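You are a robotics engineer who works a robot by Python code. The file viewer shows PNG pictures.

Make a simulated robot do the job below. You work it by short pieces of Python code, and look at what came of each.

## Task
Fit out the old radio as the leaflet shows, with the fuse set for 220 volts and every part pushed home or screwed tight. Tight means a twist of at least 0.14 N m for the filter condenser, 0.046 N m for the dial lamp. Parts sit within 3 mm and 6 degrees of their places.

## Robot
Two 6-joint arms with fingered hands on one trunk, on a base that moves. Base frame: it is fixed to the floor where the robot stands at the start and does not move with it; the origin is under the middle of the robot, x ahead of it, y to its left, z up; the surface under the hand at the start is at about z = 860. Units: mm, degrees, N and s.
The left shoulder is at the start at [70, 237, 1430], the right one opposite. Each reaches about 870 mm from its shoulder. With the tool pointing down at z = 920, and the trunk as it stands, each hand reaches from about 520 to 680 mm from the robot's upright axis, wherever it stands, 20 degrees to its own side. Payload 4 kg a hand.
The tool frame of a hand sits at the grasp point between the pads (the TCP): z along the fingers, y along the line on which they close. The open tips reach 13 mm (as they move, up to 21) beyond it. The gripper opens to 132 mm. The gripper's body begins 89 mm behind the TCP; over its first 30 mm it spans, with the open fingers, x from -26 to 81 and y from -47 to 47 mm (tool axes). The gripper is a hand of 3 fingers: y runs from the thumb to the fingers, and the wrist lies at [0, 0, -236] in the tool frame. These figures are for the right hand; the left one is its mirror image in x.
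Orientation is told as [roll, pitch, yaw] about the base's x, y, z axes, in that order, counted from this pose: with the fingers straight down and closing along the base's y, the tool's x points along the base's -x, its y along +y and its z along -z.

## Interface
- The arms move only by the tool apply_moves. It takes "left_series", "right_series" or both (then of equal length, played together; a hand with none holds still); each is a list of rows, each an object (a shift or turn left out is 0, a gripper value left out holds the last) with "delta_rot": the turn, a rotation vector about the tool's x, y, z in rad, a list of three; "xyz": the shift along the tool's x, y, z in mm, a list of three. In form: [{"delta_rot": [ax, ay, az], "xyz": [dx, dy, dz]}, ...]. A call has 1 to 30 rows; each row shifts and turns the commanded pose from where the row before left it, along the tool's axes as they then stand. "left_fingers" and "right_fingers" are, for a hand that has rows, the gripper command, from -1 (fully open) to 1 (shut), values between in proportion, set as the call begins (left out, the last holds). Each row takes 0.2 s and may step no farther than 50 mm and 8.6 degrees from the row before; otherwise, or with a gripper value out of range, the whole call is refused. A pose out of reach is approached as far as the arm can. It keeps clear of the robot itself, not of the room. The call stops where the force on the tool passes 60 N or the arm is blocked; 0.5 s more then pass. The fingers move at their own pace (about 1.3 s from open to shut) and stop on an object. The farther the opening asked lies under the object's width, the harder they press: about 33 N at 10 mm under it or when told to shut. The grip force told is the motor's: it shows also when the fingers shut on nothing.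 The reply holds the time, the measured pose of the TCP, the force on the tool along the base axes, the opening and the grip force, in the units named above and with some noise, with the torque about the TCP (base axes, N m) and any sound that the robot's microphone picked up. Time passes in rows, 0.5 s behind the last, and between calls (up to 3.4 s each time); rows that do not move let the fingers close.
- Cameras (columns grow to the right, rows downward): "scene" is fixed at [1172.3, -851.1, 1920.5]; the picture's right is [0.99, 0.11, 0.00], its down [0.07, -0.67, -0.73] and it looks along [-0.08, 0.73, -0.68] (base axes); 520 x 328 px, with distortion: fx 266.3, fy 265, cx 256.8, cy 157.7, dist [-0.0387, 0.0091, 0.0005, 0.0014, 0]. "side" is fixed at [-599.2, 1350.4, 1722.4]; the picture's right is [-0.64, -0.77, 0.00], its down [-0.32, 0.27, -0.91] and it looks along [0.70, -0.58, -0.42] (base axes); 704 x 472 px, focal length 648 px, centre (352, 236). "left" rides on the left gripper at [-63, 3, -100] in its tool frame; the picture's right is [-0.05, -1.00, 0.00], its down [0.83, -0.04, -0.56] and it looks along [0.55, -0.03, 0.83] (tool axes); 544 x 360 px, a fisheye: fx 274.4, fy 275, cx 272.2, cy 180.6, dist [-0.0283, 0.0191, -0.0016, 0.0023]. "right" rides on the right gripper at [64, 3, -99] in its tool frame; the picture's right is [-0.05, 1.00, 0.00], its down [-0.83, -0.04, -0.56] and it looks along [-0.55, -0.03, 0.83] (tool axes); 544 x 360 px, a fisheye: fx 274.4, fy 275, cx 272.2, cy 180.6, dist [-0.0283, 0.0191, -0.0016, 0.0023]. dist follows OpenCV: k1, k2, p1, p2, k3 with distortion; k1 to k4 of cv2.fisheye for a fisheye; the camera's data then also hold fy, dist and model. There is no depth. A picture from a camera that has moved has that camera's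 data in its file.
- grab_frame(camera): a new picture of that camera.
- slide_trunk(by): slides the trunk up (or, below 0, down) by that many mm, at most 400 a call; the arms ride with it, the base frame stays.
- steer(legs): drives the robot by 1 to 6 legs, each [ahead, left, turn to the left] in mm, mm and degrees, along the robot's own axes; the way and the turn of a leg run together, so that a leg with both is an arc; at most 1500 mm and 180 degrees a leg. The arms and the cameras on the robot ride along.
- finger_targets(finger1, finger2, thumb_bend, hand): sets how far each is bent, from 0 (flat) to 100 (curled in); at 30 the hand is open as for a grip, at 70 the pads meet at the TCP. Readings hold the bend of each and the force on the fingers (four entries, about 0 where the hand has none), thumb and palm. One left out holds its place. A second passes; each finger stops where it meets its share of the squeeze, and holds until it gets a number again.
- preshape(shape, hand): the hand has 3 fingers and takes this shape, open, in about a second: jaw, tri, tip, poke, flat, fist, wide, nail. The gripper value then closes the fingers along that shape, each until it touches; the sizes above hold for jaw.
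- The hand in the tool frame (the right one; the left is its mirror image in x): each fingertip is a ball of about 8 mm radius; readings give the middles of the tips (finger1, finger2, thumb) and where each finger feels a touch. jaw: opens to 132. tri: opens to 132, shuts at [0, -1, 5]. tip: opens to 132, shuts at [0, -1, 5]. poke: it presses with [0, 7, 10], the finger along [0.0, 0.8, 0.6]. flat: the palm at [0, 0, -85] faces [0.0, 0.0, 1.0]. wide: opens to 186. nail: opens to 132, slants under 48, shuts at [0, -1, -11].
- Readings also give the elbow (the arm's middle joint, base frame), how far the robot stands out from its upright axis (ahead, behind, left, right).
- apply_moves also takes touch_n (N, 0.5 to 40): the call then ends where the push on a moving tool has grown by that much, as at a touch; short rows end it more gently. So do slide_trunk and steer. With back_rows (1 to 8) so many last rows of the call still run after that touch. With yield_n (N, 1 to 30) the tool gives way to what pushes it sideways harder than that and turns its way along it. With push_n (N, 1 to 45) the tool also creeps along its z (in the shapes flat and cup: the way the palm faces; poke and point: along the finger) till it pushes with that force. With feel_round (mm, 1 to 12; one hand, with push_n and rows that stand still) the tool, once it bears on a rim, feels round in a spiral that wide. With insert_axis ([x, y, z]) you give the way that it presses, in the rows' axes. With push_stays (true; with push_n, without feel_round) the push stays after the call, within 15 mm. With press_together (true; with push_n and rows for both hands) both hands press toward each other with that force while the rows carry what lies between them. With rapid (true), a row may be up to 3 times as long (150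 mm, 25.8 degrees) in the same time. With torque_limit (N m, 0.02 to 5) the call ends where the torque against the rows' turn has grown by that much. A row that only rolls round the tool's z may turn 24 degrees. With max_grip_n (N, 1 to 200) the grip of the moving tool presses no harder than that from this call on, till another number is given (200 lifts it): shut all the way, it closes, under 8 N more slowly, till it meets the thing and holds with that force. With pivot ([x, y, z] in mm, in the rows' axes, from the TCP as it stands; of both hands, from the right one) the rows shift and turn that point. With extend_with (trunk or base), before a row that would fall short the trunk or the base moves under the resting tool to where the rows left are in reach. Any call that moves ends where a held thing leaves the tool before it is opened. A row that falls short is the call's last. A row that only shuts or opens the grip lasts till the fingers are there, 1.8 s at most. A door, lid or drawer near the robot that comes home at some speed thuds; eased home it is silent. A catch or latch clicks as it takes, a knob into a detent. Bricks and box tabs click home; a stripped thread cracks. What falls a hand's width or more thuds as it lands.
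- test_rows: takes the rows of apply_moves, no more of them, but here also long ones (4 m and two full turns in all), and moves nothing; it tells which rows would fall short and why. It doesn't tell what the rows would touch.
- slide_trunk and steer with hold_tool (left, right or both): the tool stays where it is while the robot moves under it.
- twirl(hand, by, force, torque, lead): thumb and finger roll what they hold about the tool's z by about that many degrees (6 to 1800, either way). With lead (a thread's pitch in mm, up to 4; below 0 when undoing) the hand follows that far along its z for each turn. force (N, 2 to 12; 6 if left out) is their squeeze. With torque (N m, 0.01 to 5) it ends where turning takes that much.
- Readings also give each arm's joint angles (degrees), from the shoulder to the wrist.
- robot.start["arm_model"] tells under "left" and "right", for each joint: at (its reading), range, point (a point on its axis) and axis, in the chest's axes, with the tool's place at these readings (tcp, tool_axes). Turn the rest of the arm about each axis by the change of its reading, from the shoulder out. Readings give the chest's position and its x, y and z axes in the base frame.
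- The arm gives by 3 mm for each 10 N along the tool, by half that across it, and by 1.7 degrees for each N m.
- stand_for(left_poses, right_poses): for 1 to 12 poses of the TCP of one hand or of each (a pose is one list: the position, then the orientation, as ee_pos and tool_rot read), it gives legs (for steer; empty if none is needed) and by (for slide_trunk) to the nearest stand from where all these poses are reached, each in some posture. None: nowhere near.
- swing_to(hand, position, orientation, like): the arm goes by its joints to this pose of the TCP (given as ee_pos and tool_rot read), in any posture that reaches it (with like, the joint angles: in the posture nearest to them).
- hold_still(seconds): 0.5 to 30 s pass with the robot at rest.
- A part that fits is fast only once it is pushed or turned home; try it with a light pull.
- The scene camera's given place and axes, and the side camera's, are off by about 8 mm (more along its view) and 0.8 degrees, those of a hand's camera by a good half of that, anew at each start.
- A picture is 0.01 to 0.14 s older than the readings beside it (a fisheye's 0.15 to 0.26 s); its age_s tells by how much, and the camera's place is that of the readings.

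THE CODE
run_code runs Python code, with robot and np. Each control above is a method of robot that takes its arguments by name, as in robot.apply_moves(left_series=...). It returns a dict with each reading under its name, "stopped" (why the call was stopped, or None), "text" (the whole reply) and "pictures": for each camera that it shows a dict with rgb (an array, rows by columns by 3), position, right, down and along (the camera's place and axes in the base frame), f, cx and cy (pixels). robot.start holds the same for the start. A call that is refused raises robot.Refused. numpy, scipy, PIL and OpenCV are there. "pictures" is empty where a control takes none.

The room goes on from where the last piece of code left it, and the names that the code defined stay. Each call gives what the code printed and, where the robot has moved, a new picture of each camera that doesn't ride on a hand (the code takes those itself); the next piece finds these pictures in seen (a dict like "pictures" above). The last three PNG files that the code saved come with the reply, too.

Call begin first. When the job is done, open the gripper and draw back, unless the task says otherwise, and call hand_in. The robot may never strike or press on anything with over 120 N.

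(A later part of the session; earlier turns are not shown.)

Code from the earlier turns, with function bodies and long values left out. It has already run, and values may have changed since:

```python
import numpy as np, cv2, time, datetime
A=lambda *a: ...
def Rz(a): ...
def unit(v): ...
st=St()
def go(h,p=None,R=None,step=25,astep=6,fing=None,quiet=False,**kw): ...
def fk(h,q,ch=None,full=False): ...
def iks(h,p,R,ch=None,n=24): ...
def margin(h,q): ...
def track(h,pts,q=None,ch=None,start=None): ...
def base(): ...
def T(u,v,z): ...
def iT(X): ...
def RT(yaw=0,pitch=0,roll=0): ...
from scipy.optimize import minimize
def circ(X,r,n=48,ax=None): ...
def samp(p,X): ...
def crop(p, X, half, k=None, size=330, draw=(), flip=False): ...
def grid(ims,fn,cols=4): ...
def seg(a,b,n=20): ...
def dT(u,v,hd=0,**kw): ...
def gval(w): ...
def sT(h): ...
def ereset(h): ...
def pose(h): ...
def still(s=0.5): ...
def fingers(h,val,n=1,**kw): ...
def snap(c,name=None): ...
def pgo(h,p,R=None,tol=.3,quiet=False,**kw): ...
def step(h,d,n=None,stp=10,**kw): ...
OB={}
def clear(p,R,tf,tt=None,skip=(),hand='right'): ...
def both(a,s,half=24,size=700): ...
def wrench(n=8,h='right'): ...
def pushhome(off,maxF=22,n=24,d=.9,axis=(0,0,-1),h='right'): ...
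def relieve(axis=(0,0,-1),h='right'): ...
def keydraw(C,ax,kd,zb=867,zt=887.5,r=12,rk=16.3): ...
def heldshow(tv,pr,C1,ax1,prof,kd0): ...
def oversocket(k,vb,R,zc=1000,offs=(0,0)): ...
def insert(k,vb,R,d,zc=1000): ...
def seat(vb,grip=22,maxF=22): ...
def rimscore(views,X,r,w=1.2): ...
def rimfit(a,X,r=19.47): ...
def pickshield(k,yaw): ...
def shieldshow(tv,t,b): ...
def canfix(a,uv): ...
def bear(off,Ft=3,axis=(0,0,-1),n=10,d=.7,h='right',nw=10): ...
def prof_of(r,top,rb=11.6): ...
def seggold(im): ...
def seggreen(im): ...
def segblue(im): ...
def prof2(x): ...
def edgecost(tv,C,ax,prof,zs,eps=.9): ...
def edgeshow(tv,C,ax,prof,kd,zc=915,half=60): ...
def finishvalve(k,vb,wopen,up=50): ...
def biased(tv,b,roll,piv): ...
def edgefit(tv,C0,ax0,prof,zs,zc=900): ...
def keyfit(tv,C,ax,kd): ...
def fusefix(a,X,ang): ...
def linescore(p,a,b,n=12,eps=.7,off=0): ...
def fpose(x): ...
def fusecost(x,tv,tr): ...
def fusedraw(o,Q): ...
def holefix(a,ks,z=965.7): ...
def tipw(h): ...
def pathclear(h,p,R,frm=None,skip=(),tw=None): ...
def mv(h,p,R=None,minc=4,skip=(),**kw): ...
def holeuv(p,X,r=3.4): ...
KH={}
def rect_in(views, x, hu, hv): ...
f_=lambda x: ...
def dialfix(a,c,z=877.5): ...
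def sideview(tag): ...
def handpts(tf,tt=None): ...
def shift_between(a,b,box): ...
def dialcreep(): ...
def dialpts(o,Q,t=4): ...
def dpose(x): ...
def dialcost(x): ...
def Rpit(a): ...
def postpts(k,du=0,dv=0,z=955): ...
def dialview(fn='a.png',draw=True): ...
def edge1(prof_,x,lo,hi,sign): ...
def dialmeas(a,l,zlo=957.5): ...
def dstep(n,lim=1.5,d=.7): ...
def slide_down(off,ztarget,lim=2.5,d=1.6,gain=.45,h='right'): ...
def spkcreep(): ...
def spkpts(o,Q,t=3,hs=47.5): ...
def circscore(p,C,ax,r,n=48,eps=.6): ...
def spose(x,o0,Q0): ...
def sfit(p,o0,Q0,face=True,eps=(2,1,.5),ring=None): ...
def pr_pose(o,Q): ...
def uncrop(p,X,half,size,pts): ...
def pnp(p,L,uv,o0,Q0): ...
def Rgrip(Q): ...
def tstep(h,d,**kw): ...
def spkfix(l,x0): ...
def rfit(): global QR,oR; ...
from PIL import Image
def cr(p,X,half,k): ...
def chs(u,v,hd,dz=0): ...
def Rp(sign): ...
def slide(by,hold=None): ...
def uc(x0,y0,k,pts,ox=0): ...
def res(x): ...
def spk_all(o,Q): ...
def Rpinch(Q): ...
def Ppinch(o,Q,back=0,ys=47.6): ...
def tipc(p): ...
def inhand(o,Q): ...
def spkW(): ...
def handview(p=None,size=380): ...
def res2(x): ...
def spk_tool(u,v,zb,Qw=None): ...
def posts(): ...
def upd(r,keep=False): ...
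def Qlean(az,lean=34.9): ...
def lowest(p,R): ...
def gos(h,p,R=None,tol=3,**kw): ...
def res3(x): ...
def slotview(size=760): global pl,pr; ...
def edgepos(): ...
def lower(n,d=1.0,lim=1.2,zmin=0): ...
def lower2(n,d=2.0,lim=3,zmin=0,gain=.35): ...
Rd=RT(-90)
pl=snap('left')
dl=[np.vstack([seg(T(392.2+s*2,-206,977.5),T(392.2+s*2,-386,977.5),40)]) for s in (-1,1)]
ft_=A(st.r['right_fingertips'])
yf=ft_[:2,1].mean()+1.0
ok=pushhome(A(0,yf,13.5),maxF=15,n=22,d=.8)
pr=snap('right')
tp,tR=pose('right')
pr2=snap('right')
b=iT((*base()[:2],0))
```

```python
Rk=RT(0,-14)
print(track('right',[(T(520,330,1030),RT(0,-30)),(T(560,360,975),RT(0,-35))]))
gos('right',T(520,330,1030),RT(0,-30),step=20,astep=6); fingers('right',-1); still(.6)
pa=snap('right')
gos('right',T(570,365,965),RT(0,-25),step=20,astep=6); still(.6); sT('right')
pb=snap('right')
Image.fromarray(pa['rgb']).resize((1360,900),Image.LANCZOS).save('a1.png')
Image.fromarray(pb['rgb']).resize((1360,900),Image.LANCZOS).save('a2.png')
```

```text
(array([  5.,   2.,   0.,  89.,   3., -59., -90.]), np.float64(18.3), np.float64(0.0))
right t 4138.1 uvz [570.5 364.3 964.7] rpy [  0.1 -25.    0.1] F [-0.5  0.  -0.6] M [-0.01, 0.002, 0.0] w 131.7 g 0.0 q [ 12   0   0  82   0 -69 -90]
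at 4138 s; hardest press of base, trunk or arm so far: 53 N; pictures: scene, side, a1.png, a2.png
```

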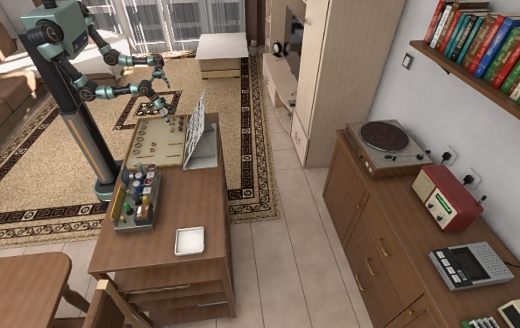

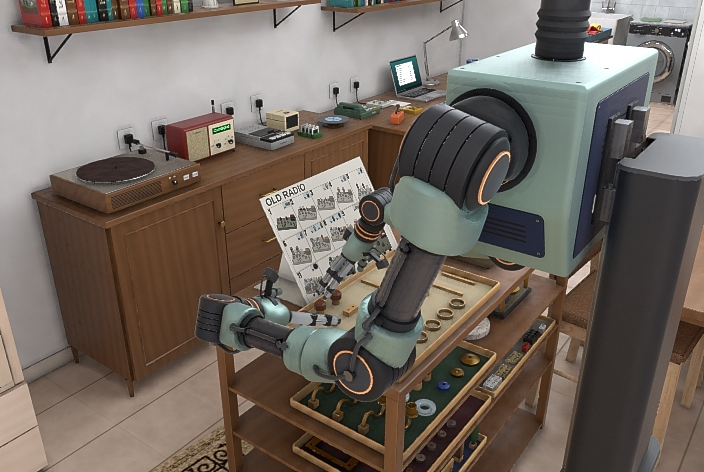

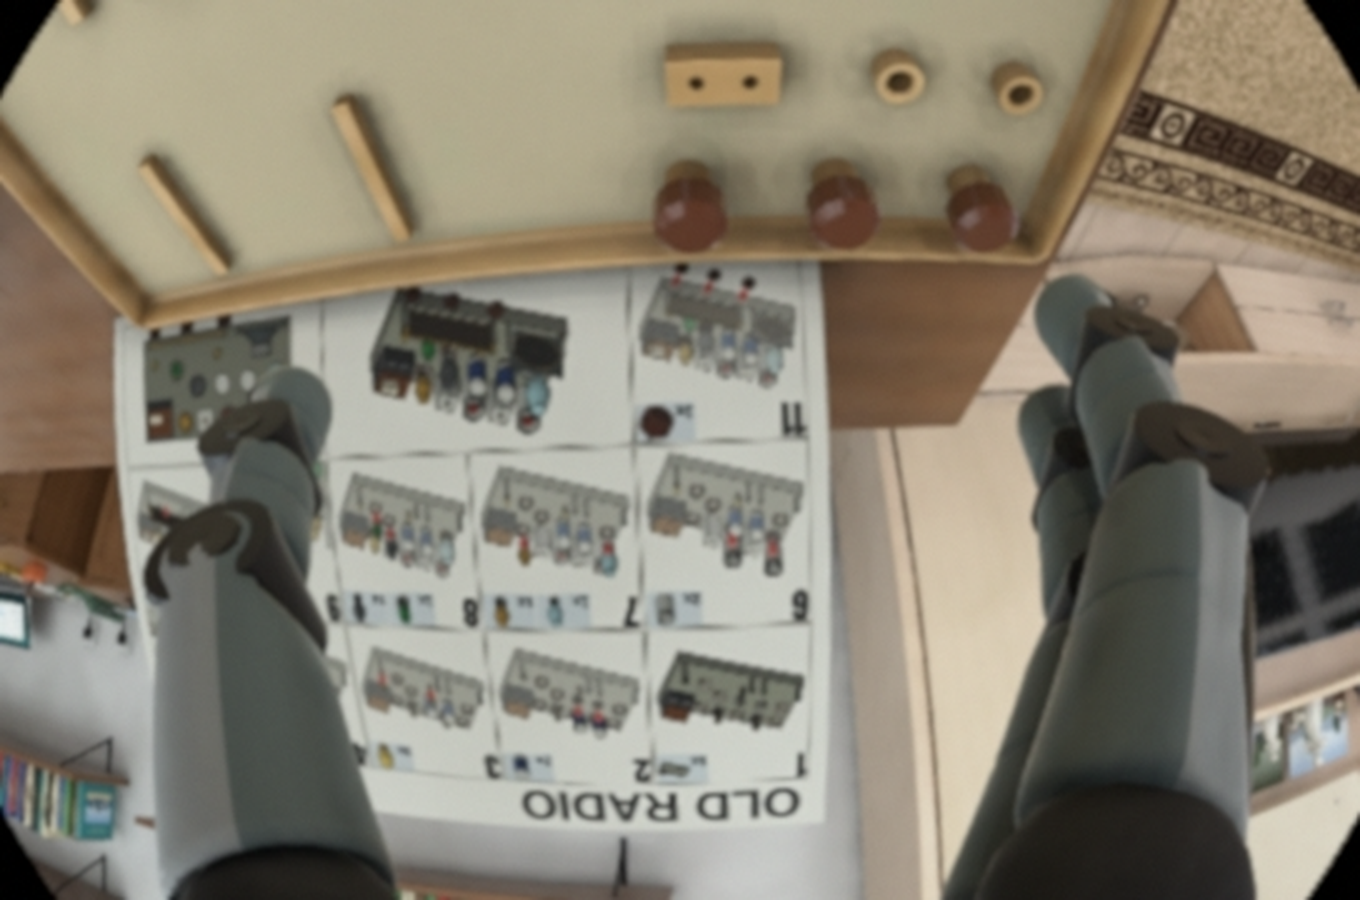

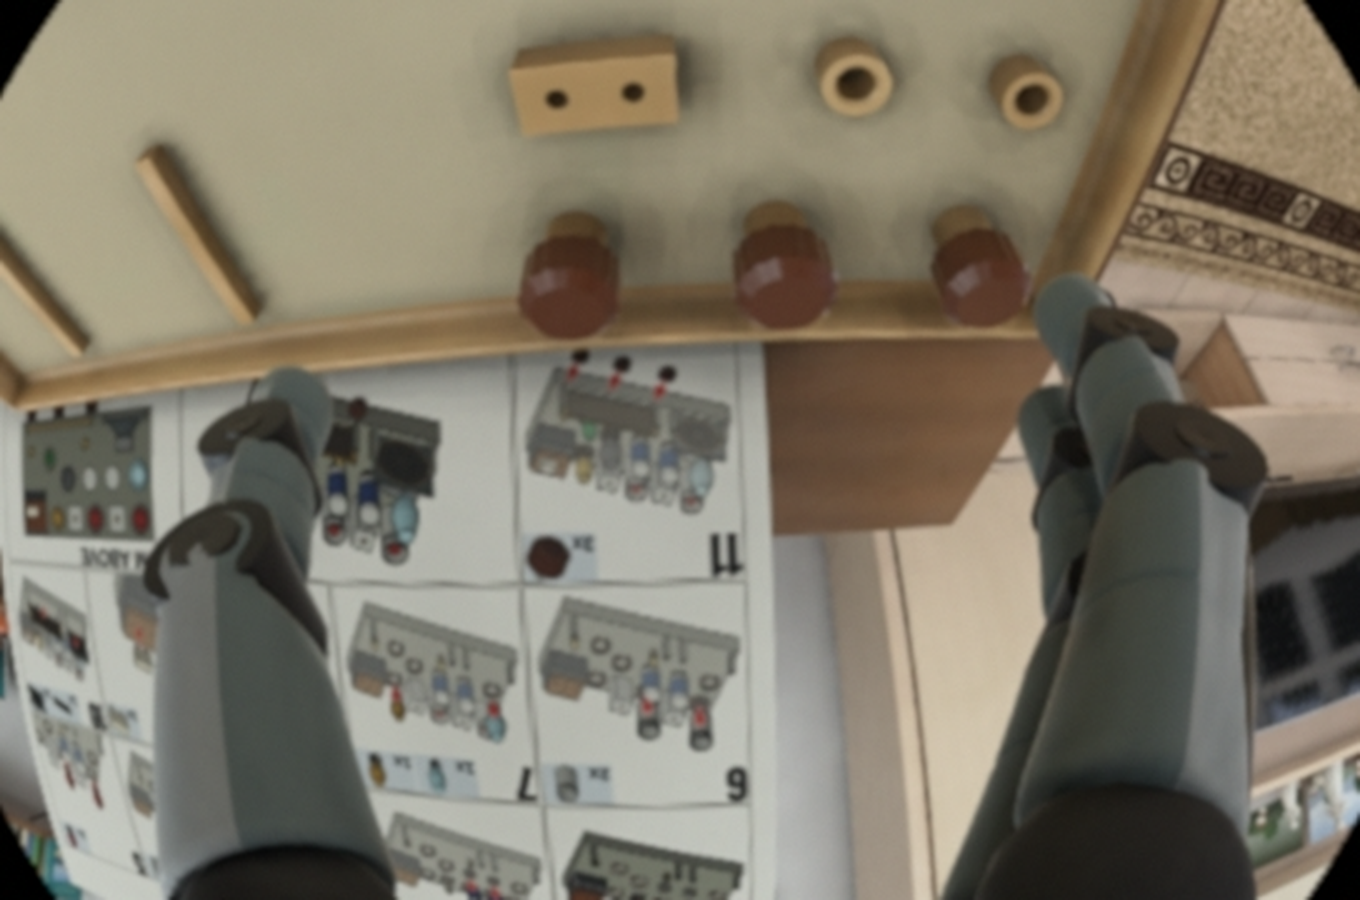

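```python
Rs_=RT(0,-55); p_=T(585,365,948)
print(track('right',[(p_,Rs_)]),pathclear('right',p_,Rs_))
mv('right',p_,Rs_); still(.6); sT('right'); pc=snap('right')
KN={'A':(617.7,332.5),'B':(617.7,395.3),'C':(617.2,457.8)}
def kprof(u,v,z0=883,z1=895,z2=898,r=15,r2=12): return [circ(T(u,v,z0),r),circ(T(u,v,z1),r),circ(T(u,v,z2),r2),circ(T(u,v,866),8)]
grid([crop(p,T(*KN[k],886),28,size=500,draw=kprof(*KN[k]),flip=True) for p in (pc,pb) for k in 'ABC'],'b.png',3)
```

```text
(array([  1.,   1.,   0.,  77.,   3., -23., -91.]), np.float64(23.6), np.float64(0.0)) (34.5, 'knobC')
right t 4140.6 uvz [585. 365. 948.] rpy [  0. -55.  -0.] F [ 0.1 -0.3 -0.1] M [-0.017, 0.015, 0.0] w 131.7 g 0.0 q [  0   0   0  80  -1 -25 -90]
at 4141 s; hardest press of base, trunk or arm so far: 53 N; pictures: scene, side, b.png
```

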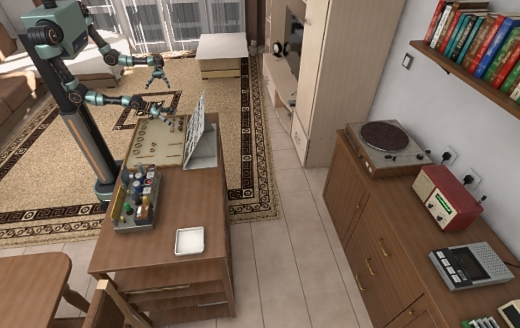

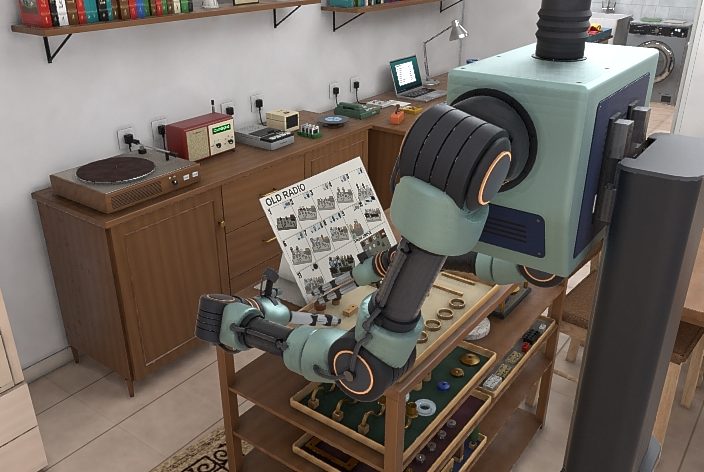

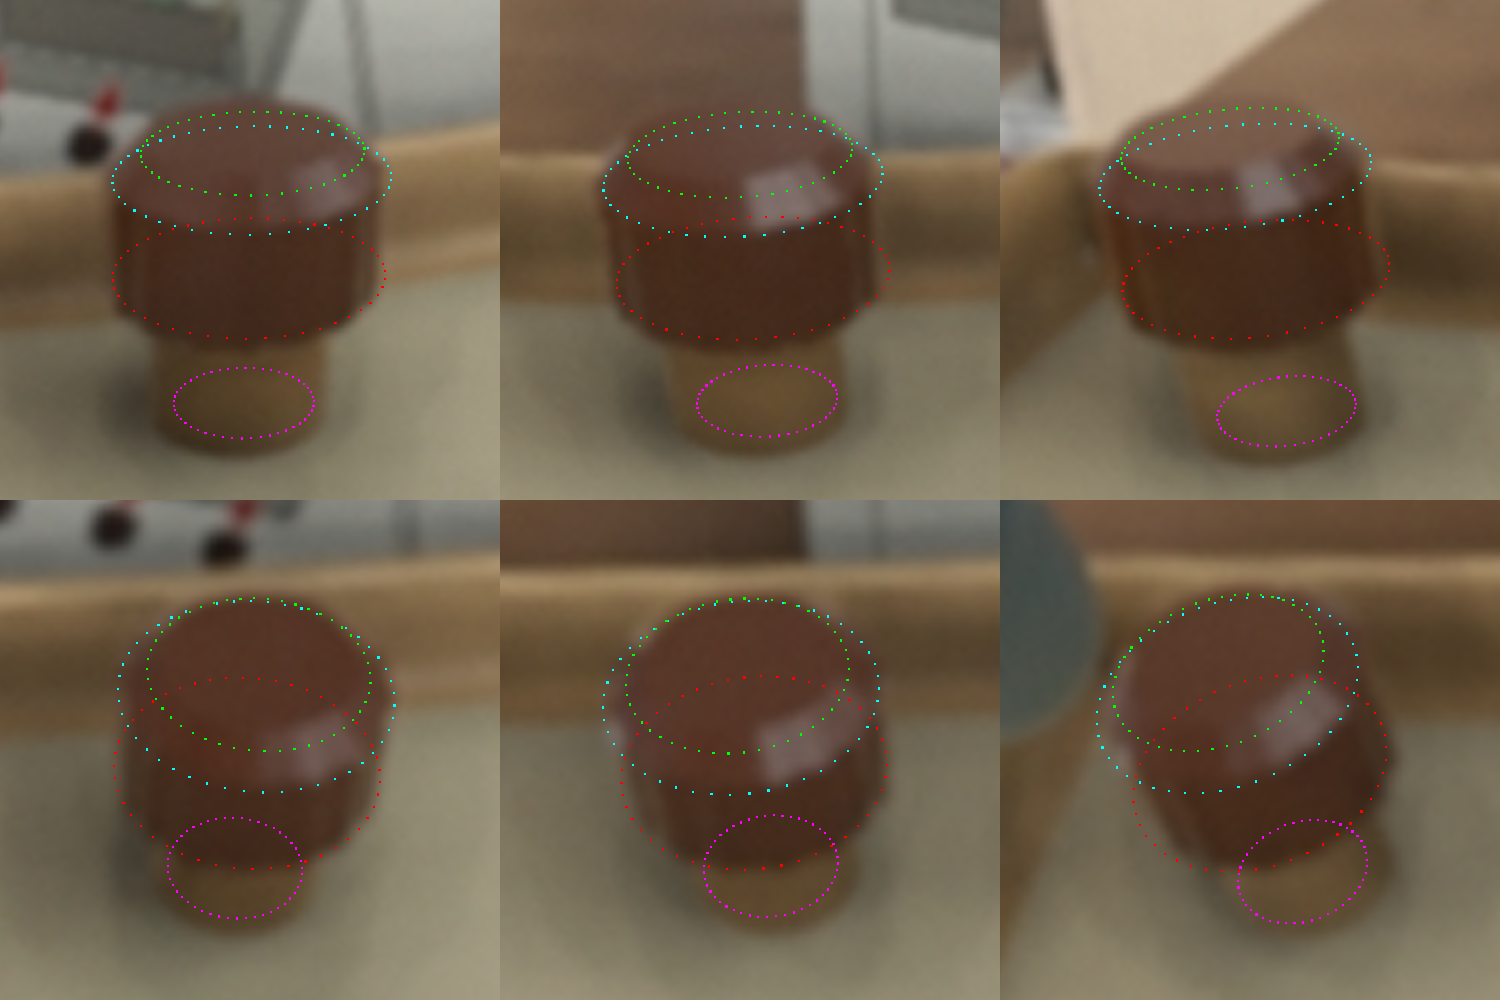

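```python
print(KH if 'KH' in globals() else None)
OB['leaf1']=('b',672,200,12,260,900,0); OB['leaf2']=('b',690,200,14,260,940,0); OB['leaf3']=('b',710,200,18,260,990,0)
OB['fuseH']=('b',560,347,9,22,882,0)
print(tipw('right'))
GZ=5.0
for tilt in (8,10,12,14,17):
    R=RT(-180,90-tilt)
    print(tilt,[clear(T(381-gap,-293.5,884)-R@A(0,0,GZ),R,tf,tt,skip=('chassis',)) for gap,tf,tt in ((12,20,23),(30,20,23),(12,28,30))])
for k in 'ABC':
    print(k,[(yw,clear(T(*KN[k],889)-Rz(yw)@RT(0,-12)@A(0,0,GZ),Rz(yw)@RT(0,-12),28,30,skip=('knob'+k,))) for yw in (-60,-45,-30,0,30,45,60)])
print(handpts(20,23).shape if hasattr(handpts(20,23),'shape') else [np.shape(x) for x in handpts(20,23)])
```

```text
{'k1': array([ 381.1 , -208.55,  885.  ]), 'k2': array([ 379.39, -293.64,  886.08]), 'k3': array([ 382.42, -373.37,  882.25])}
(73.35, 75.1)
8 [(3.6, 'table'), (3.6, 'table'), (3.6, 'table')]
10 [(3.7, 'table'), (3.7, 'table'), (3.7, 'table')]
12 [(3.8, 'table'), (3.8, 'table'), (3.8, 'table')]
14 [(3.9, 'table'), (3.9, 'table'), (3.9, 'table')]
17 [(4.0, 'table'), (4.0, 'table'), (4.0, 'table')]
A [(-60, (-5.7, 'leaf1')), (-45, (-2.1, 'leaf1')), (-30, (-5.8, 'knobB')), (0, (-1.8, 'knobB')), (30, (1.4, 'knobB')), (45, (3.1, 'rimB')), (60, (-0.2, 'rimB'))]
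B [(-60, (-5.7, 'leaf1')), (-45, (-2.1, 'leaf1')), (-30, (-5.8, 'knobC')), (0, (-2.3, 'knobC')), (30, (1.0, 'knobC')), (45, (3.1, 'rimB')), (60, (-0.2, 'rimB'))]
C [(-60, (-1.6, 'rimL')), (-45, (-5.3, 'rimL')), (-30, (-6.9, 'rimL')), (0, (-5.9, 'rimL')), (30, (-3.0, 'rimL')), (45, (-1.3, 'rimL')), (60, (0.0, 'rimB'))]
(80, 4)
at 4141 s; hardest press of base, trunk or arm so far: 53 N; pictures: none, as the robot has not moved
```

```python
TL=11; GO_=A(0,1.0,5.0)
OB['rimL']=('b',495,498,168,4,883.5,0)
for k in 'ABC':
    print(k,[(yw,clear(T(*KN[k],890)-Rz(yw)@RT(0,-TL)@GO_,Rz(yw)@RT(0,-TL),24,25.5,skip=('knob'+k,))) for yw in (0,20,30,40,50,60)])
for k,bv in (('A',598),('B',650),('C',710)):
    R=Rz(40)@RT(0,-TL)
    print(k,[[(np.round(q).astype(int).tolist(),round(margin('right',q))) for q in iks('right',T(*KN[k],z),R,chs(-19,bv,0,-5),n=8)][:1] for z in (895,960)])
```

```text
A [(0, (1.0, 'knobB')), (20, (-0.0, 'knobB')), (30, (3.2, 'knobB')), (40, (7.1, 'rimB')), (50, (4.4, 'rimB')), (60, (2.4, 'rimB'))]
B [(0, (0.8, 'knobC')), (20, (-0.3, 'knobC')), (30, (2.9, 'knobC')), (40, (7.1, 'rimB')), (50, (4.4, 'rimB')), (60, (2.4, 'rimB'))]
C [(0, (2.2, 'knobB')), (20, (4.3, 'knobB')), (30, (5.1, 'rimL')), (40, (5.6, 'rimL')), (50, (4.8, 'rimB')), (60, (2.8, 'rimB'))]
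A [[], [([39, 7, 0, 42, 14, -74, -137], 30)]]
B [[], [([39, 6, 0, 42, 13, -74, -136], 29)]]
C [[], [([39, 5, 0, 43, 13, -74, -136], 28)]]
at 4141 s; hardest press of base, trunk or arm so far: 53 N; pictures: none, as the robot has not moved
```

```python
Rk=Rz(40)@RT(0,-TL)
gos('right',T(590,335,975),RT(0,-30),step=20,astep=6)
fingers('right',gval(33))
slide(-90,'both')
def knob_fit(a,uv):
    def sc_(x):
        C=T(x[0],x[1],0); d=unit((C-a['position'])*A(1,1,0)); s=0
        # far top rim + near chamfer edge + side silhouettes
        s+=circscore(a,C+A(0,0,899.3),A(0,0,1),11.3,eps=.7)+circscore(a,C+A(0,0,895.5),A(0,0,1),14.6,eps=.7)+circscore(a,C+A(0,0,882),A(0,0,1),14.6,eps=.7)
        return -s
    samp(a,T(*uv,890)[None]); x0=A(uv); return minimize(sc_,x0,method='Nelder-Mead',options=dict(initial_simplex=x0+np.vstack([np.zeros(2),np.eye(2)*.7]),xatol=.02)).x
def kdraw(u,v): return [circ(T(u,v,882),14.6),circ(T(u,v,895.5),14.6),circ(T(u,v,899.3),11.3)]
def overknob(k):
    print(track('right',[(T(*KN[k],940)-Rk@GO_,Rk),(T(*KN[k],890)-Rk@GO_,Rk)]))
    mv('right',T(*KN[k],945)-Rk@GO_,Rk); still(.6); a=snap('right'); u1=knob_fit(a,KN[k])
    mv('right',T(*u1,915)-Rk@GO_,Rk,minc=2); still(.6); b_=snap('right'); u2=knob_fit(b_,u1); print(u1,u2); sT('right'); print(st.r['right_fingertips'])
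    grid([crop(a,T(*u1,890),35,size=700,draw=kdraw(*u1)),crop(b_,T(*u2,890),35,size=700,draw=kdraw(*u2))],'b.png',2)
    return u2
uvK=overknob('A')
```

```text
Traceback (most recent call last):
  File "code283", line 2, in <module>
    gos('right',T(590,335,975),RT(0,-30),step=20,astep=6)
    ~~~^^^^^^^^^^^^^^^^^^^^^^^^^^^^^^^^^^^^^^^^^^^^^^^^^^
  File "code259", line 5, in gos
    if e>tol or 'out of reach' in t or 'leant' in t: raise RuntimeError('fell short by %.1f: %s'%(e,[l for l in t.split('\n') if not l.startswith(('left_','right_'))]))
                                                     ^^^^^^^^^^^^^^^^^^^^^^^^^^^^^^^^^^^^^^^^^^^^^^^^^^^^^^^^^^^^^^^^^^^^^^^^^^^^^^^^^^^^^^^^^^^^^^^^^^^^^^^^^^^^^^^^^^^
RuntimeError: fell short by 4.0: ['t: 4142.1', "right joints allow a turn about the tool's z of: [260.0, -80.0]", 'trunk travel left (down, up): [-935.0, 5.0]', 'robot x, y, heading: [-163.2, 575.3, 14.2]', 'stands out: [632.0, 260.0, 293.0, 354.0]', 'chest position: [-157.0, 578.4, 1493.5]', 'chest axes: [[0.9704, 0.2414, -0.0029], [-0.2414, 0.9704, 0.0002], [0.0028, 0.0005, 1.0]]', 'hardest press of base, trunk or arm so far: 53 N']
at 4142 s; hardest press of base, trunk or arm so far: 53 N; pictures: scene, side
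```

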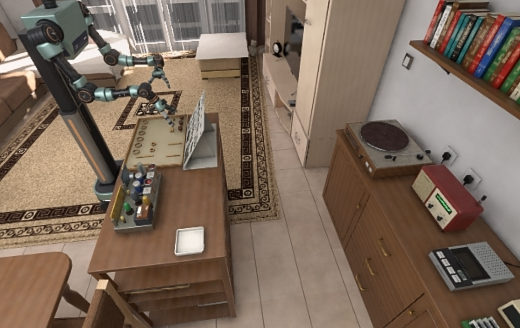

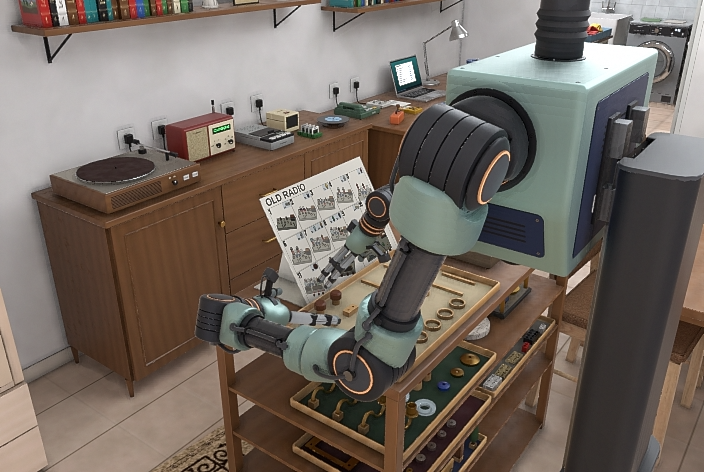

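```python
gos.__defaults__=(None,7)
fingers('right',gval(33))
slide(-90,'both')
def knob_fit(a,uv):
    def sc_(x):
        C=T(x[0],x[1],0)
        return -(circscore(a,C+A(0,0,899.3),A(0,0,1),11.3,eps=.7)+circscore(a,C+A(0,0,895.5),A(0,0,1),14.6,eps=.7)+circscore(a,C+A(0,0,882),A(0,0,1),14.6,eps=.7))
    samp(a,T(*uv,890)[None]); x0=A(uv); return minimize(sc_,x0,method='Nelder-Mead',options=dict(initial_simplex=x0+np.vstack([np.zeros(2),np.eye(2)*.7]),xatol=.02)).x
def kdraw(u,v): return [circ(T(u,v,882),14.6),circ(T(u,v,895.5),14.6),circ(T(u,v,899.3),11.3)]
def overknob(k):
    print(track('right',[(T(*KN[k],940)-Rk@GO_,Rk),(T(*KN[k],890)-Rk@GO_,Rk)]))
    mv('right',T(*KN[k],945)-Rk@GO_,Rk); still(.6); a=snap('right'); u1=knob_fit(a,KN[k])
    mv('right',T(*KN[k],917)-Rk@GO_,Rk,minc=2); still(.6); b_=snap('right'); u2=knob_fit(b_,KN[k]); print(u1,u2); sT('right'); print(st.r['right_fingertips'])
    grid([crop(a,T(*u1,890),35,size=700,draw=kdraw(*u1)),crop(b_,T(*u2,890),35,size=700,draw=kdraw(*u2))],'b.png',2)
    return u2
uvK=overknob('A')
```

```text
trunk [-845.0, 95.0] None
(array([  39.,    7.,    0.,   47.,   14.,  -78., -136.]), np.float64(27.2), np.float64(0.1))
[617.12 331.84] [617.61 332.21]
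right t 4152.5 uvz [617.2 331.2 922. ] rpy [  0. -11.  40.] F [-1.   0.7 -0.3] M [-0.032, 0.039, 0.01] w 32.6 g 0.0 q [  36    7    0   58   13  -86 -134]
[[12.6, 22.8, 4.4], [-11.4, 23.4, 4.8], [-0.2, -24.6, 4.6]]
at 4153 s; hardest press of base, trunk or arm so far: 53 N; pictures: scene, side, b.png
```

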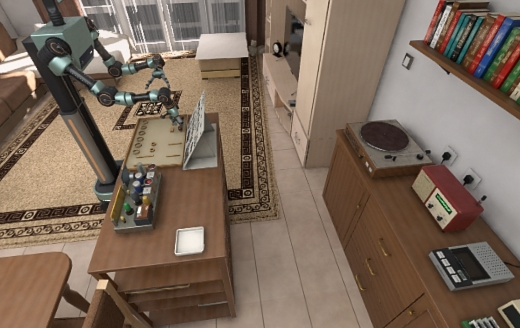

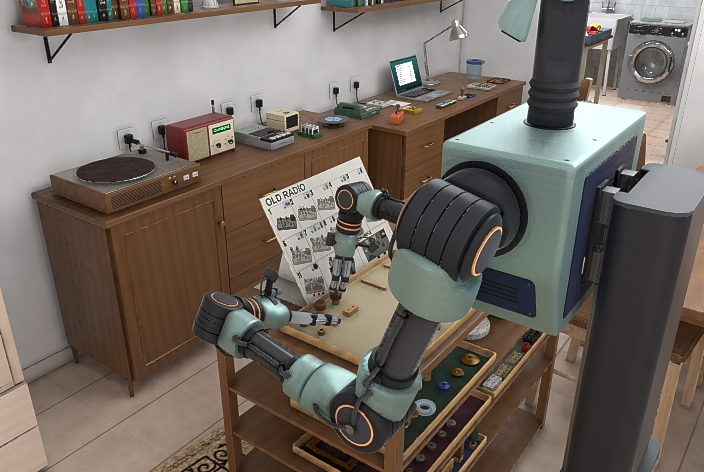

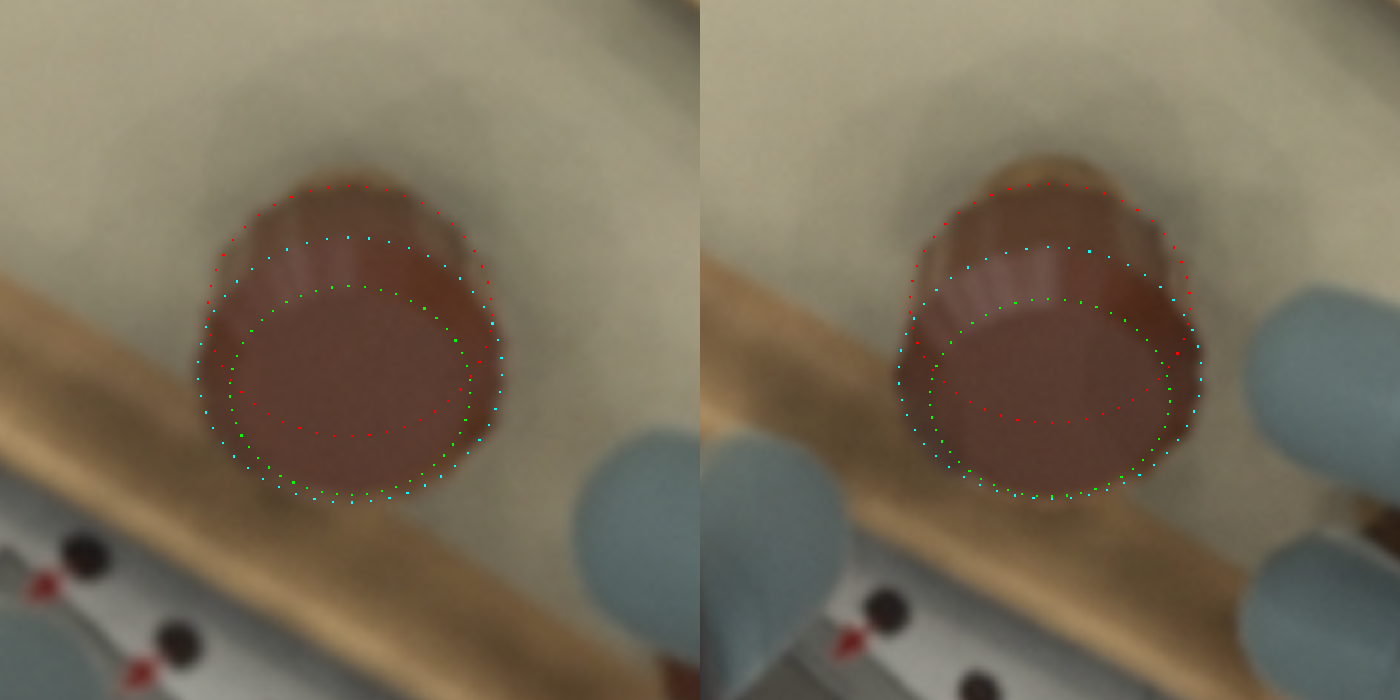

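```python
def pickknob(k,uv,zg=890.0):
    global kC,kA
    go('right',T(*uv,zg)-Rk@GO_,Rk,step=4,quiet=True,touch_n=3)
    if st.r['stopped']: raise RuntimeError(st.r['stopped'])
    pgo('right',T(*uv,zg)-Rk@GO_,Rk,quiet=True)
    fingers('right',1,n=3,max_grip_n=8); r=still(.5); print(iT(r['right_mean force']),r['right_width'],r['right_finger forces'])
    fingers('right',1,n=2,max_grip_n=20); r=still(.5); print(iT(r['right_mean force']),r['right_width'],r['right_finger forces'],r['right_touch'],r['right_fingertips'])
    relieve()
    tp,tR=pose('right'); kC=tR.T@(T(*uv,882)-tp); kA=tR.T@A(0,0,-1); print('underside centre in tool',kC,kA)
    for i in range(6):
        step('right',(0,0,3.5)); r=still(.5); print(iT(r['right_mean force']))
    step('right',(0,0,30)); del OB['knob'+k]
pickknob('A',uvK)
still(.5); pr=snap('right'); pl=snap('left')
def kW():
    tp,tR=pose('right'); return tp+tR@kC,tR@kA
def kmodel(C,ax,L=16,rs=3): return [circ(C,14.6,48,ax),circ(C-ax*13.5,14.6,48,ax),circ(C-ax*17.3,11.3,48,ax),circ(C+ax*L,rs,16,ax)]
C,ax=kW(); grid([crop(pr,C,35,size=700,draw=kmodel(C,ax)),crop(pl,C,40,size=700,draw=kmodel(C,ax))],'b.png',2)
```

```text
[ 0.08 -0.12  0.19] 23.3 [3.5, 3.6, 0.1, 0.1, 7.1, 0.1]
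[-0.22 -0.12 -0.04] 22.1 [8.9, 8.9, 0.1, 0.0, 17.5, 0.0] [[9.6, 14.8, 5.0], [-9.0, 14.1, 4.0], [0.3, -12.9, 4.5]] [[11.9, 20.1, 5.5], [-11.7, 19.2, 4.4], [0.1, -19.3, 4.1]]
relieved [ 0.32 -0.1  -0.32]
underside centre in tool [ 2.64  1.23 12.73] [ 0.19 -0.    0.98]
[-0.26  0.03  0.48]
[-0.49 -0.4  -0.07]
[-0.15 -0.14 -0.16]
[-0.42  0.32  0.09]
[ 0.57  0.27 -0.24]
[ 0.16 -0.06 -0.3 ]
at 4167 s; hardest press of base, trunk or arm so far: 53 N; pictures: scene, side, b.png
```

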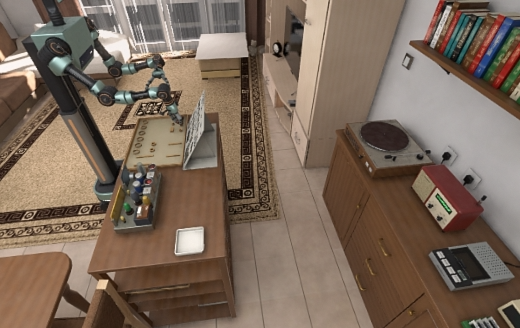

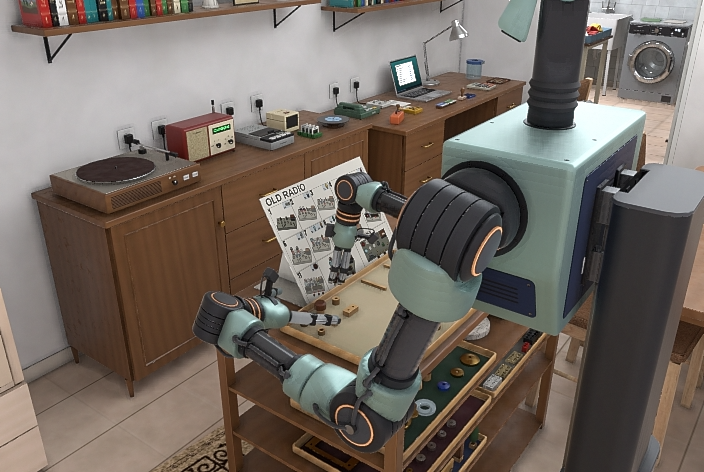

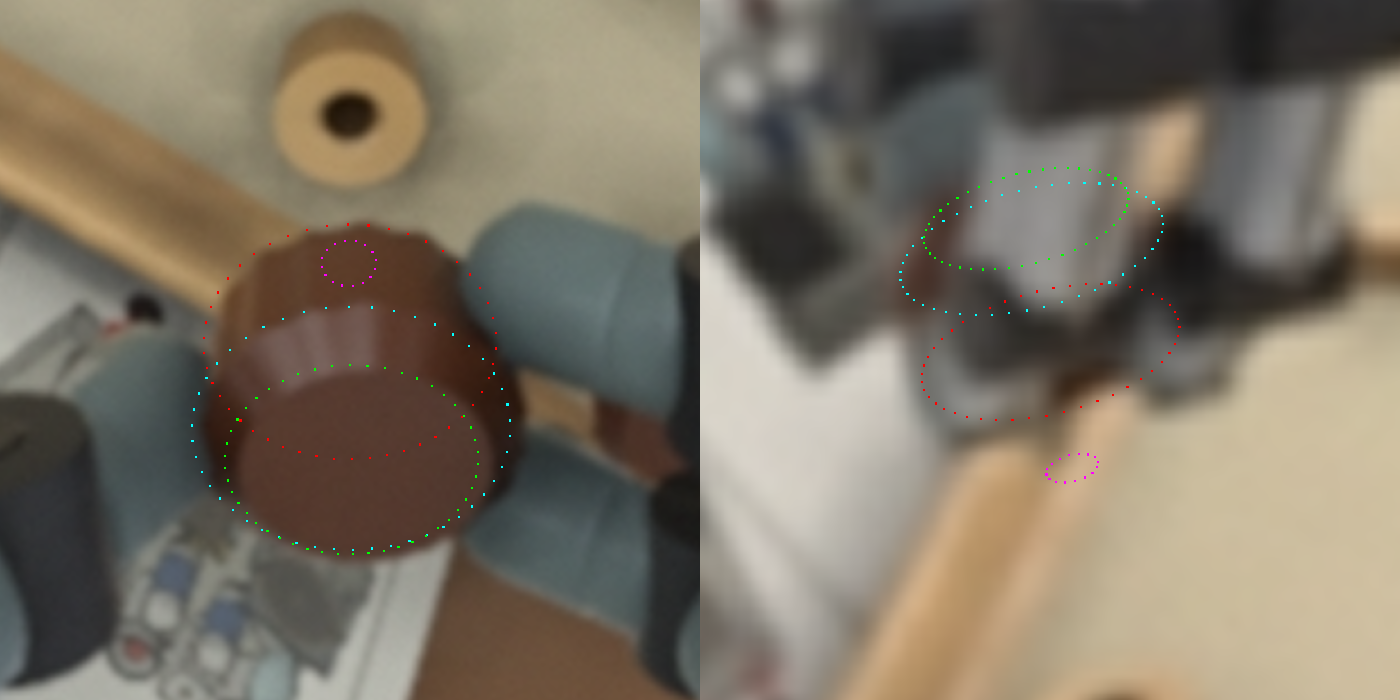

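```python
Rins=RT(-180,90-TL); print(iT(Rins@kA))
for bu,dz in ((-200,-160),(-240,-160),(-200,-220),(-260,-220),(-160,-120)):
  for vh,bv in ((-208.5,20),(-293.5,-60),(-374,-60)):
    c=chs(bu,bv,0,dz); out=[]
    for du in (60,10):
        s=iks('right',T(381-du,vh,884),Rins,c,n=10); out.append([(np.round(q).astype(int).tolist(),round(margin('right',q))) for q in s if abs(q[4])<95][:1])
    s=iks('left',T(320,bv-60,925),RT(-80,-80),c,n=8); out.append([(np.round(q).astype(int).tolist(),round(margin('left',q))) for q in s][:1])
    print(bu,dz,vh,out)
```

```text
[1. 0. 0.]
-200 -160 -208.5 [[([-20, 0, 0, 97, -3, 2, 93], 23)], [([-12, 0, 0, 90, -1, 0, 91], 23)], [([13, -10, 0, 69, 71, -76, -5], 13)]]
-200 -160 -293.5 [[([-20, 1, 0, 97, 2, 2, 89], 24)], [([-12, 1, 0, 90, 0, 0, 92], 24)], [([13, -10, 0, 69, 71, -76, -5], 13)]]
-200 -160 -374 [[([-20, 15, 0, 95, 30, 5, 76], 38)], [([-12, 14, 0, 88, 0, 2, 104], 37)], [([13, -10, 0, 69, 71, -76, -5], 13)]]
-240 -160 -208.5 [[([-14, 0, 0, 92, -4, 1, 95], 23)], [([-5, 0, 0, 84, 5, 0, 86], 23)], [([21, -9, 0, 57, 74, -74, -8], 14)]]
-240 -160 -293.5 [[([-14, 1, 0, 92, -2, 1, 94], 24)], [([-5, 1, 0, 84, 6, 0, 85], 24)], [([21, -9, 0, 57, 74, -74, -8], 14)]]
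-240 -160 -374 [[([-13, 14, 0, 90, 10, 3, 95], 37)], [([-4, 12, 0, 81, -36, 3, 139], 33)], [([21, -9, 0, 57, 74, -74, -8], 14)]]
-200 -220 -208.5 [[([-23, 0, 0, 110, 1, -9, 90], 23)], [([-14, 0, 0, 103, 1, -11, 90], 23)], [([11, -11, 0, 82, 67, -79, 6], 12)]]
-200 -220 -293.5 [[([-23, 1, 0, 110, -1, -8, 93], 24)], [([-14, 1, 0, 103, 1, -10, 91], 24)], [([11, -11, 0, 82, 67, -79, 6], 12)]]
-200 -220 -374 [[([-24, 20, 0, 108, -32, -7, 142], 30)], [([-14, 17, 0, 101, -5, -8, 113], 40)], [([11, -11, 0, 82, 67, -79, 6], 12)]]
-260 -220 -208.5 [[([-12, 0, 0, 102, 1, -11, 90], 23)], [([-3, 0, 0, 93, 1, -11, 90], 23)], [([23, -9, 0, 65, 71, -76, 2], 14)]]
-260 -220 -293.5 [[([-12, 1, 0, 102, 1, -11, 91], 24)], [([-3, 1, 0, 93, 2, -11, 90], 24)], [([23, -9, 0, 65, 71, -76, 2], 14)]]
-260 -220 -374 [[([-12, 17, 0, 99, -1, -8, 109], 40)], [([-3, 14, 0, 91, 14, -9, 91], 37)], [([23, -9, 0, 65, 71, -76, 2], 14)]]
-160 -120 -208.5 [[([-24, 0, 0, 92, -1, 11, 91], 23)], [([-16, 0, 0, 86, -1, 9, 91], 23)], [([7, -10, 0, 69, 73, -75, -11], 13)]]
-160 -120 -293.5 [[([-24, 1, 0, 92, 0, 11, 91], 24)], [([-16, 1, 0, 86, 0, 9, 91], 24)], [([7, -10, 0, 69, 73, -75, -11], 13)]]
-160 -120 -374 [[([-24, 14, 0, 90, 13, 13, 92], 37)], [([-16, 13, 0, 84, 5, 11, 99], 36)], [([7, -10, 0, 69, 73, -75, -11], 13)]]
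at 4167 s; hardest press of base, trunk or arm so far: 53 N; pictures: none, as the robot has not moved
```

```python
for bu,dz in ((-240,-280),(-270,-300),(-300,-300)):
  for vh,bv in ((-208.5,20),(-293.5,-55),(-374,-55)):
    c=chs(bu,bv,0,dz); out=[]
    for du in (70,10):
        s=[q for q in iks('right',T(381-du,vh,884),Rins,c,n=10) if abs(q[4])<95][:1]; out.append([(np.round(q).astype(int).tolist(),round(margin('right',q))) for q in s])
    el=fk('right',s[0],c,full=True) if s else None
    s=iks('left',T(320,bv-60,925),RT(-80,-80),c,n=8); out.append([(np.round(q).astype(int).tolist(),round(margin('left',q))) for q in s][:1])
    print(bu,dz,vh,out)
print([np.shape(x) for x in el]); print([iT(x).round() for x in el[2]] if len(el)>2 else '')
```

```text
-240 -280 -208.5 [[([-18, 0, 0, 117, 0, -21, 91], 23)], [([-7, 0, 0, 108, 0, -22, 91], 23)], [([19, -12, 0, 82, 66, -81, 14], 11)]]
-240 -280 -293.5 [[([-18, 3, 0, 117, -1, -21, 94], 26)], [([-7, 2, 0, 108, 1, -22, 92], 25)], [([19, -12, 0, 82, 66, -81, 14], 11)]]
-240 -280 -374 [[([-19, 25, 0, 115, -11, -18, 125], 29)], [([-7, 20, 0, 105, 4, -19, 106], 39)], [([19, -12, 0, 82, 66, -81, 14], 11)]]
-270 -300 -208.5 [[([-12, 0, 0, 116, 0, -25, 91], 23)], [([-1, 0, 0, 105, 0, -25, 90], 23)], [([26, -11, 0, 76, 67, -80, 15], 12)]]
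-270 -300 -293.5 [[([-12, 3, 0, 116, 0, -25, 93], 26)], [([-1, 2, 0, 105, 1, -25, 92], 25)], [([26, -11, 0, 76, 67, -80, 15], 12)]]
-270 -300 -374 [[([-13, 24, 0, 113, -2, -22, 116], 31)], [([-2, 19, 0, 103, 9, -22, 101], 41)], [([26, -11, 0, 76, 67, -80, 15], 12)]]
-300 -300 -208.5 [[([-6, 0, 0, 111, 0, -26, 91], 23)], [([4, 0, 0, 99, 0, -25, 90], 23)], [([32, -10, 0, 67, 69, -78, 12], 13)]]
-300 -300 -293.5 [[([-6, 3, 0, 111, 1, -26, 93], 26)], [([4, 2, 0, 99, 2, -25, 91], 25)], [([32, -10, 0, 67, 69, -78, 12], 13)]]
-300 -300 -374 [[([-7, 21, 0, 108, 4, -22, 108], 36)], [([4, 17, 0, 97, 12, -22, 96], 40)], [([32, -10, 0, 67, 69, -78, 12], 13)]]
[(3,), (3, 3), (6, 3), (6, 3)]
[array([-229., -210., 1199.]), array([-229., -279., 1200.]), array([-176., -377.,  898.]), array([ -72., -382.,  889.]), array([ 139., -374.,  929.]), array([ 193., -374.,  919.])]
at 4167 s; hardest press of base, trunk or arm so far: 53 N; pictures: none, as the robot has not moved
```

```python
def to_level():
    tp,tR=pose('right'); gos('right',A(tp[0],tp[1],968),tR,step=15)
    b=iT((*base()[:2],0)); dT(-300,b[1]); b=iT((*base()[:2],0))
    P0=T(b[0]+590,b[1]-240,975); P1=T(b[0]+610,b[1]-235,1085)
    pts=[(P0,Rz(-30)@RT(0,-TL)),(P0,Rz(-110)@RT(0,-5)),(P0,RT(-180,10)),((P0+P1)/2,RT(-180,45)),(P1,Rins)]
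    print(track('right',pts))
    for p_,R_ in pts: gos('right',p_,R_,step=25,astep=8)
    sT('right'); return b
b=to_level()
Rl=RT(-90,-88); pL=T(b[0]+635,b[1]-30,1030)
print(track('left',[(pL,Rl)]))
fingers('left',gval(100))
gos('left',pL,Rl); sT('left'); still(.7)
pl=snap('left'); pr=snap('right'); C,ax=kW()
grid([crop(pr,C,35,size=700,draw=kmodel(C,ax)),crop(pl,C,35,size=700,draw=kmodel(C,ax))],'b.png',2)
```

```text
base [-430.8  514.    13.5]
base uv [-293.66  602.95]
(array([ -5.,   1.,   0., 108.,   2., -25.,  90.]), np.float64(11.0), np.float64(0.1))
right t 4179.7 uvz [ 315.8  367.4 1084.2] rpy [   0.2   79.  -179.8] F [-0.2  0.3 -1.1] M [0.015, -0.024, 0.02] w 22.1 g 20.7 q [ -6  -1   0 110   1 -25  88]
(array([ 55.,  -3.,   0.,   5.,  88., -83., -30.]), np.float64(3.1), np.float64(40.1))
  !! left hand out of reach, approached as far as the arm can: row 6 (row 6: the arm is stretched; short by 7.0 mm and 1.0 degrees)
Traceback (most recent call last):
  File "code288", line 13, in <module>
    gos('left',pL,Rl); sT('left'); still(.7)
    ~~~^^^^^^^^^^^^^^
  File "code259", line 5, in gos
    if e>tol or 'out of reach' in t or 'leant' in t: raise RuntimeError('fell short by %.1f: %s'%(e,[l for l in t.split('\n') if not l.startswith(('left_','right_'))]))
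                                                     ^^^^^^^^^^^^^^^^^^^^^^^^^^^^^^^^^^^^^^^^^^^^^^^^^^^^^^^^^^^^^^^^^^^^^^^^^^^^^^^^^^^^^^^^^^^^^^^^^^^^^^^^^^^^^^^^^^^
RuntimeError: fell short by 27.8: ['t: 4183.4', 'left hand out of reach, approached as far as the arm can: row 6 (row 6: the arm is stretched; short by 7.0 mm and 1.0 degrees)', "left joints allow a turn about the tool's z of: [150.0, -200.0]", 'trunk travel left (down, up): [-847.0, 93.0]', 'robot x, y, heading: [-430.7, 514.1, 13.6]', 'stands out: [685.0, 264.0, 294.0, 294.0]', 'chest position: [-429.1, 514.0, 1402.8]', 'chest axes: [[0.9722, 0.2343, -0.0028], [-0.2343, 0.9722, 0.0002], [0.0027, 0.0005, 1.0]]', 'hardest press of base, trunk or arm so far: 53 N']
at 4183 s; hardest press of base, trunk or arm so far: 53 N; pictures: scene, side
```

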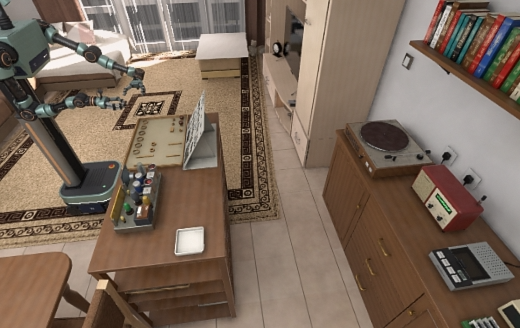

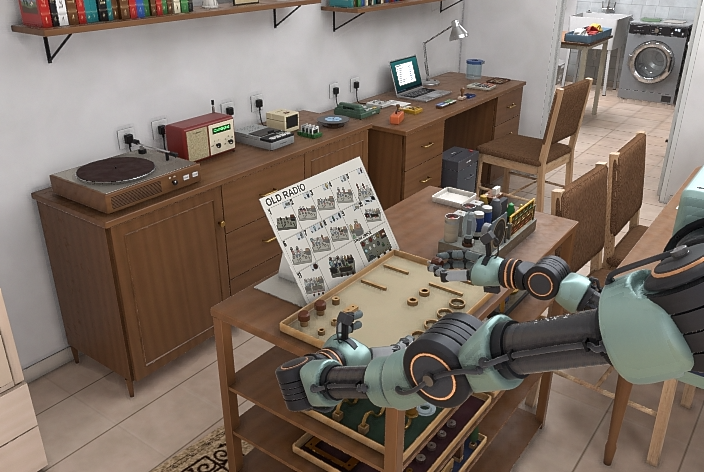

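```python
ereset('left'); Rl=RT(-90,-85); pL=T(b[0]+645,b[1]-45,1125)
print(track('left',[(pL,Rl)]))
gos('left',pL,Rl); sT('left'); still(.7)
pl=snap('left'); pr=snap('right'); C,ax=kW()
grid([crop(pr,C,35,size=700,draw=kmodel(C,ax)),crop(pl,C,35,size=700,draw=kmodel(C,ax))],'b.png',2)
grid([crop(pl,C,30,size=700)],'a.png',1)
```

```text
(array([ 55.,  -5.,   0.,  23.,  83., -84., -12.]), np.float64(18.0), np.float64(0.2))
left t 4184.7 uvz [ 350.8  557.1 1125.4] rpy [ -1.4 -84.8 -88.7] F [-0.1 -0.4  1.2] M [-0.024, -0.015, -0.03] w 99.7 g 0.1 q [ 50  -4   0  32  83 -86  -8]
at 4185 s; hardest press of base, trunk or arm so far: 53 N; pictures: scene, side, b.png, a.png
```

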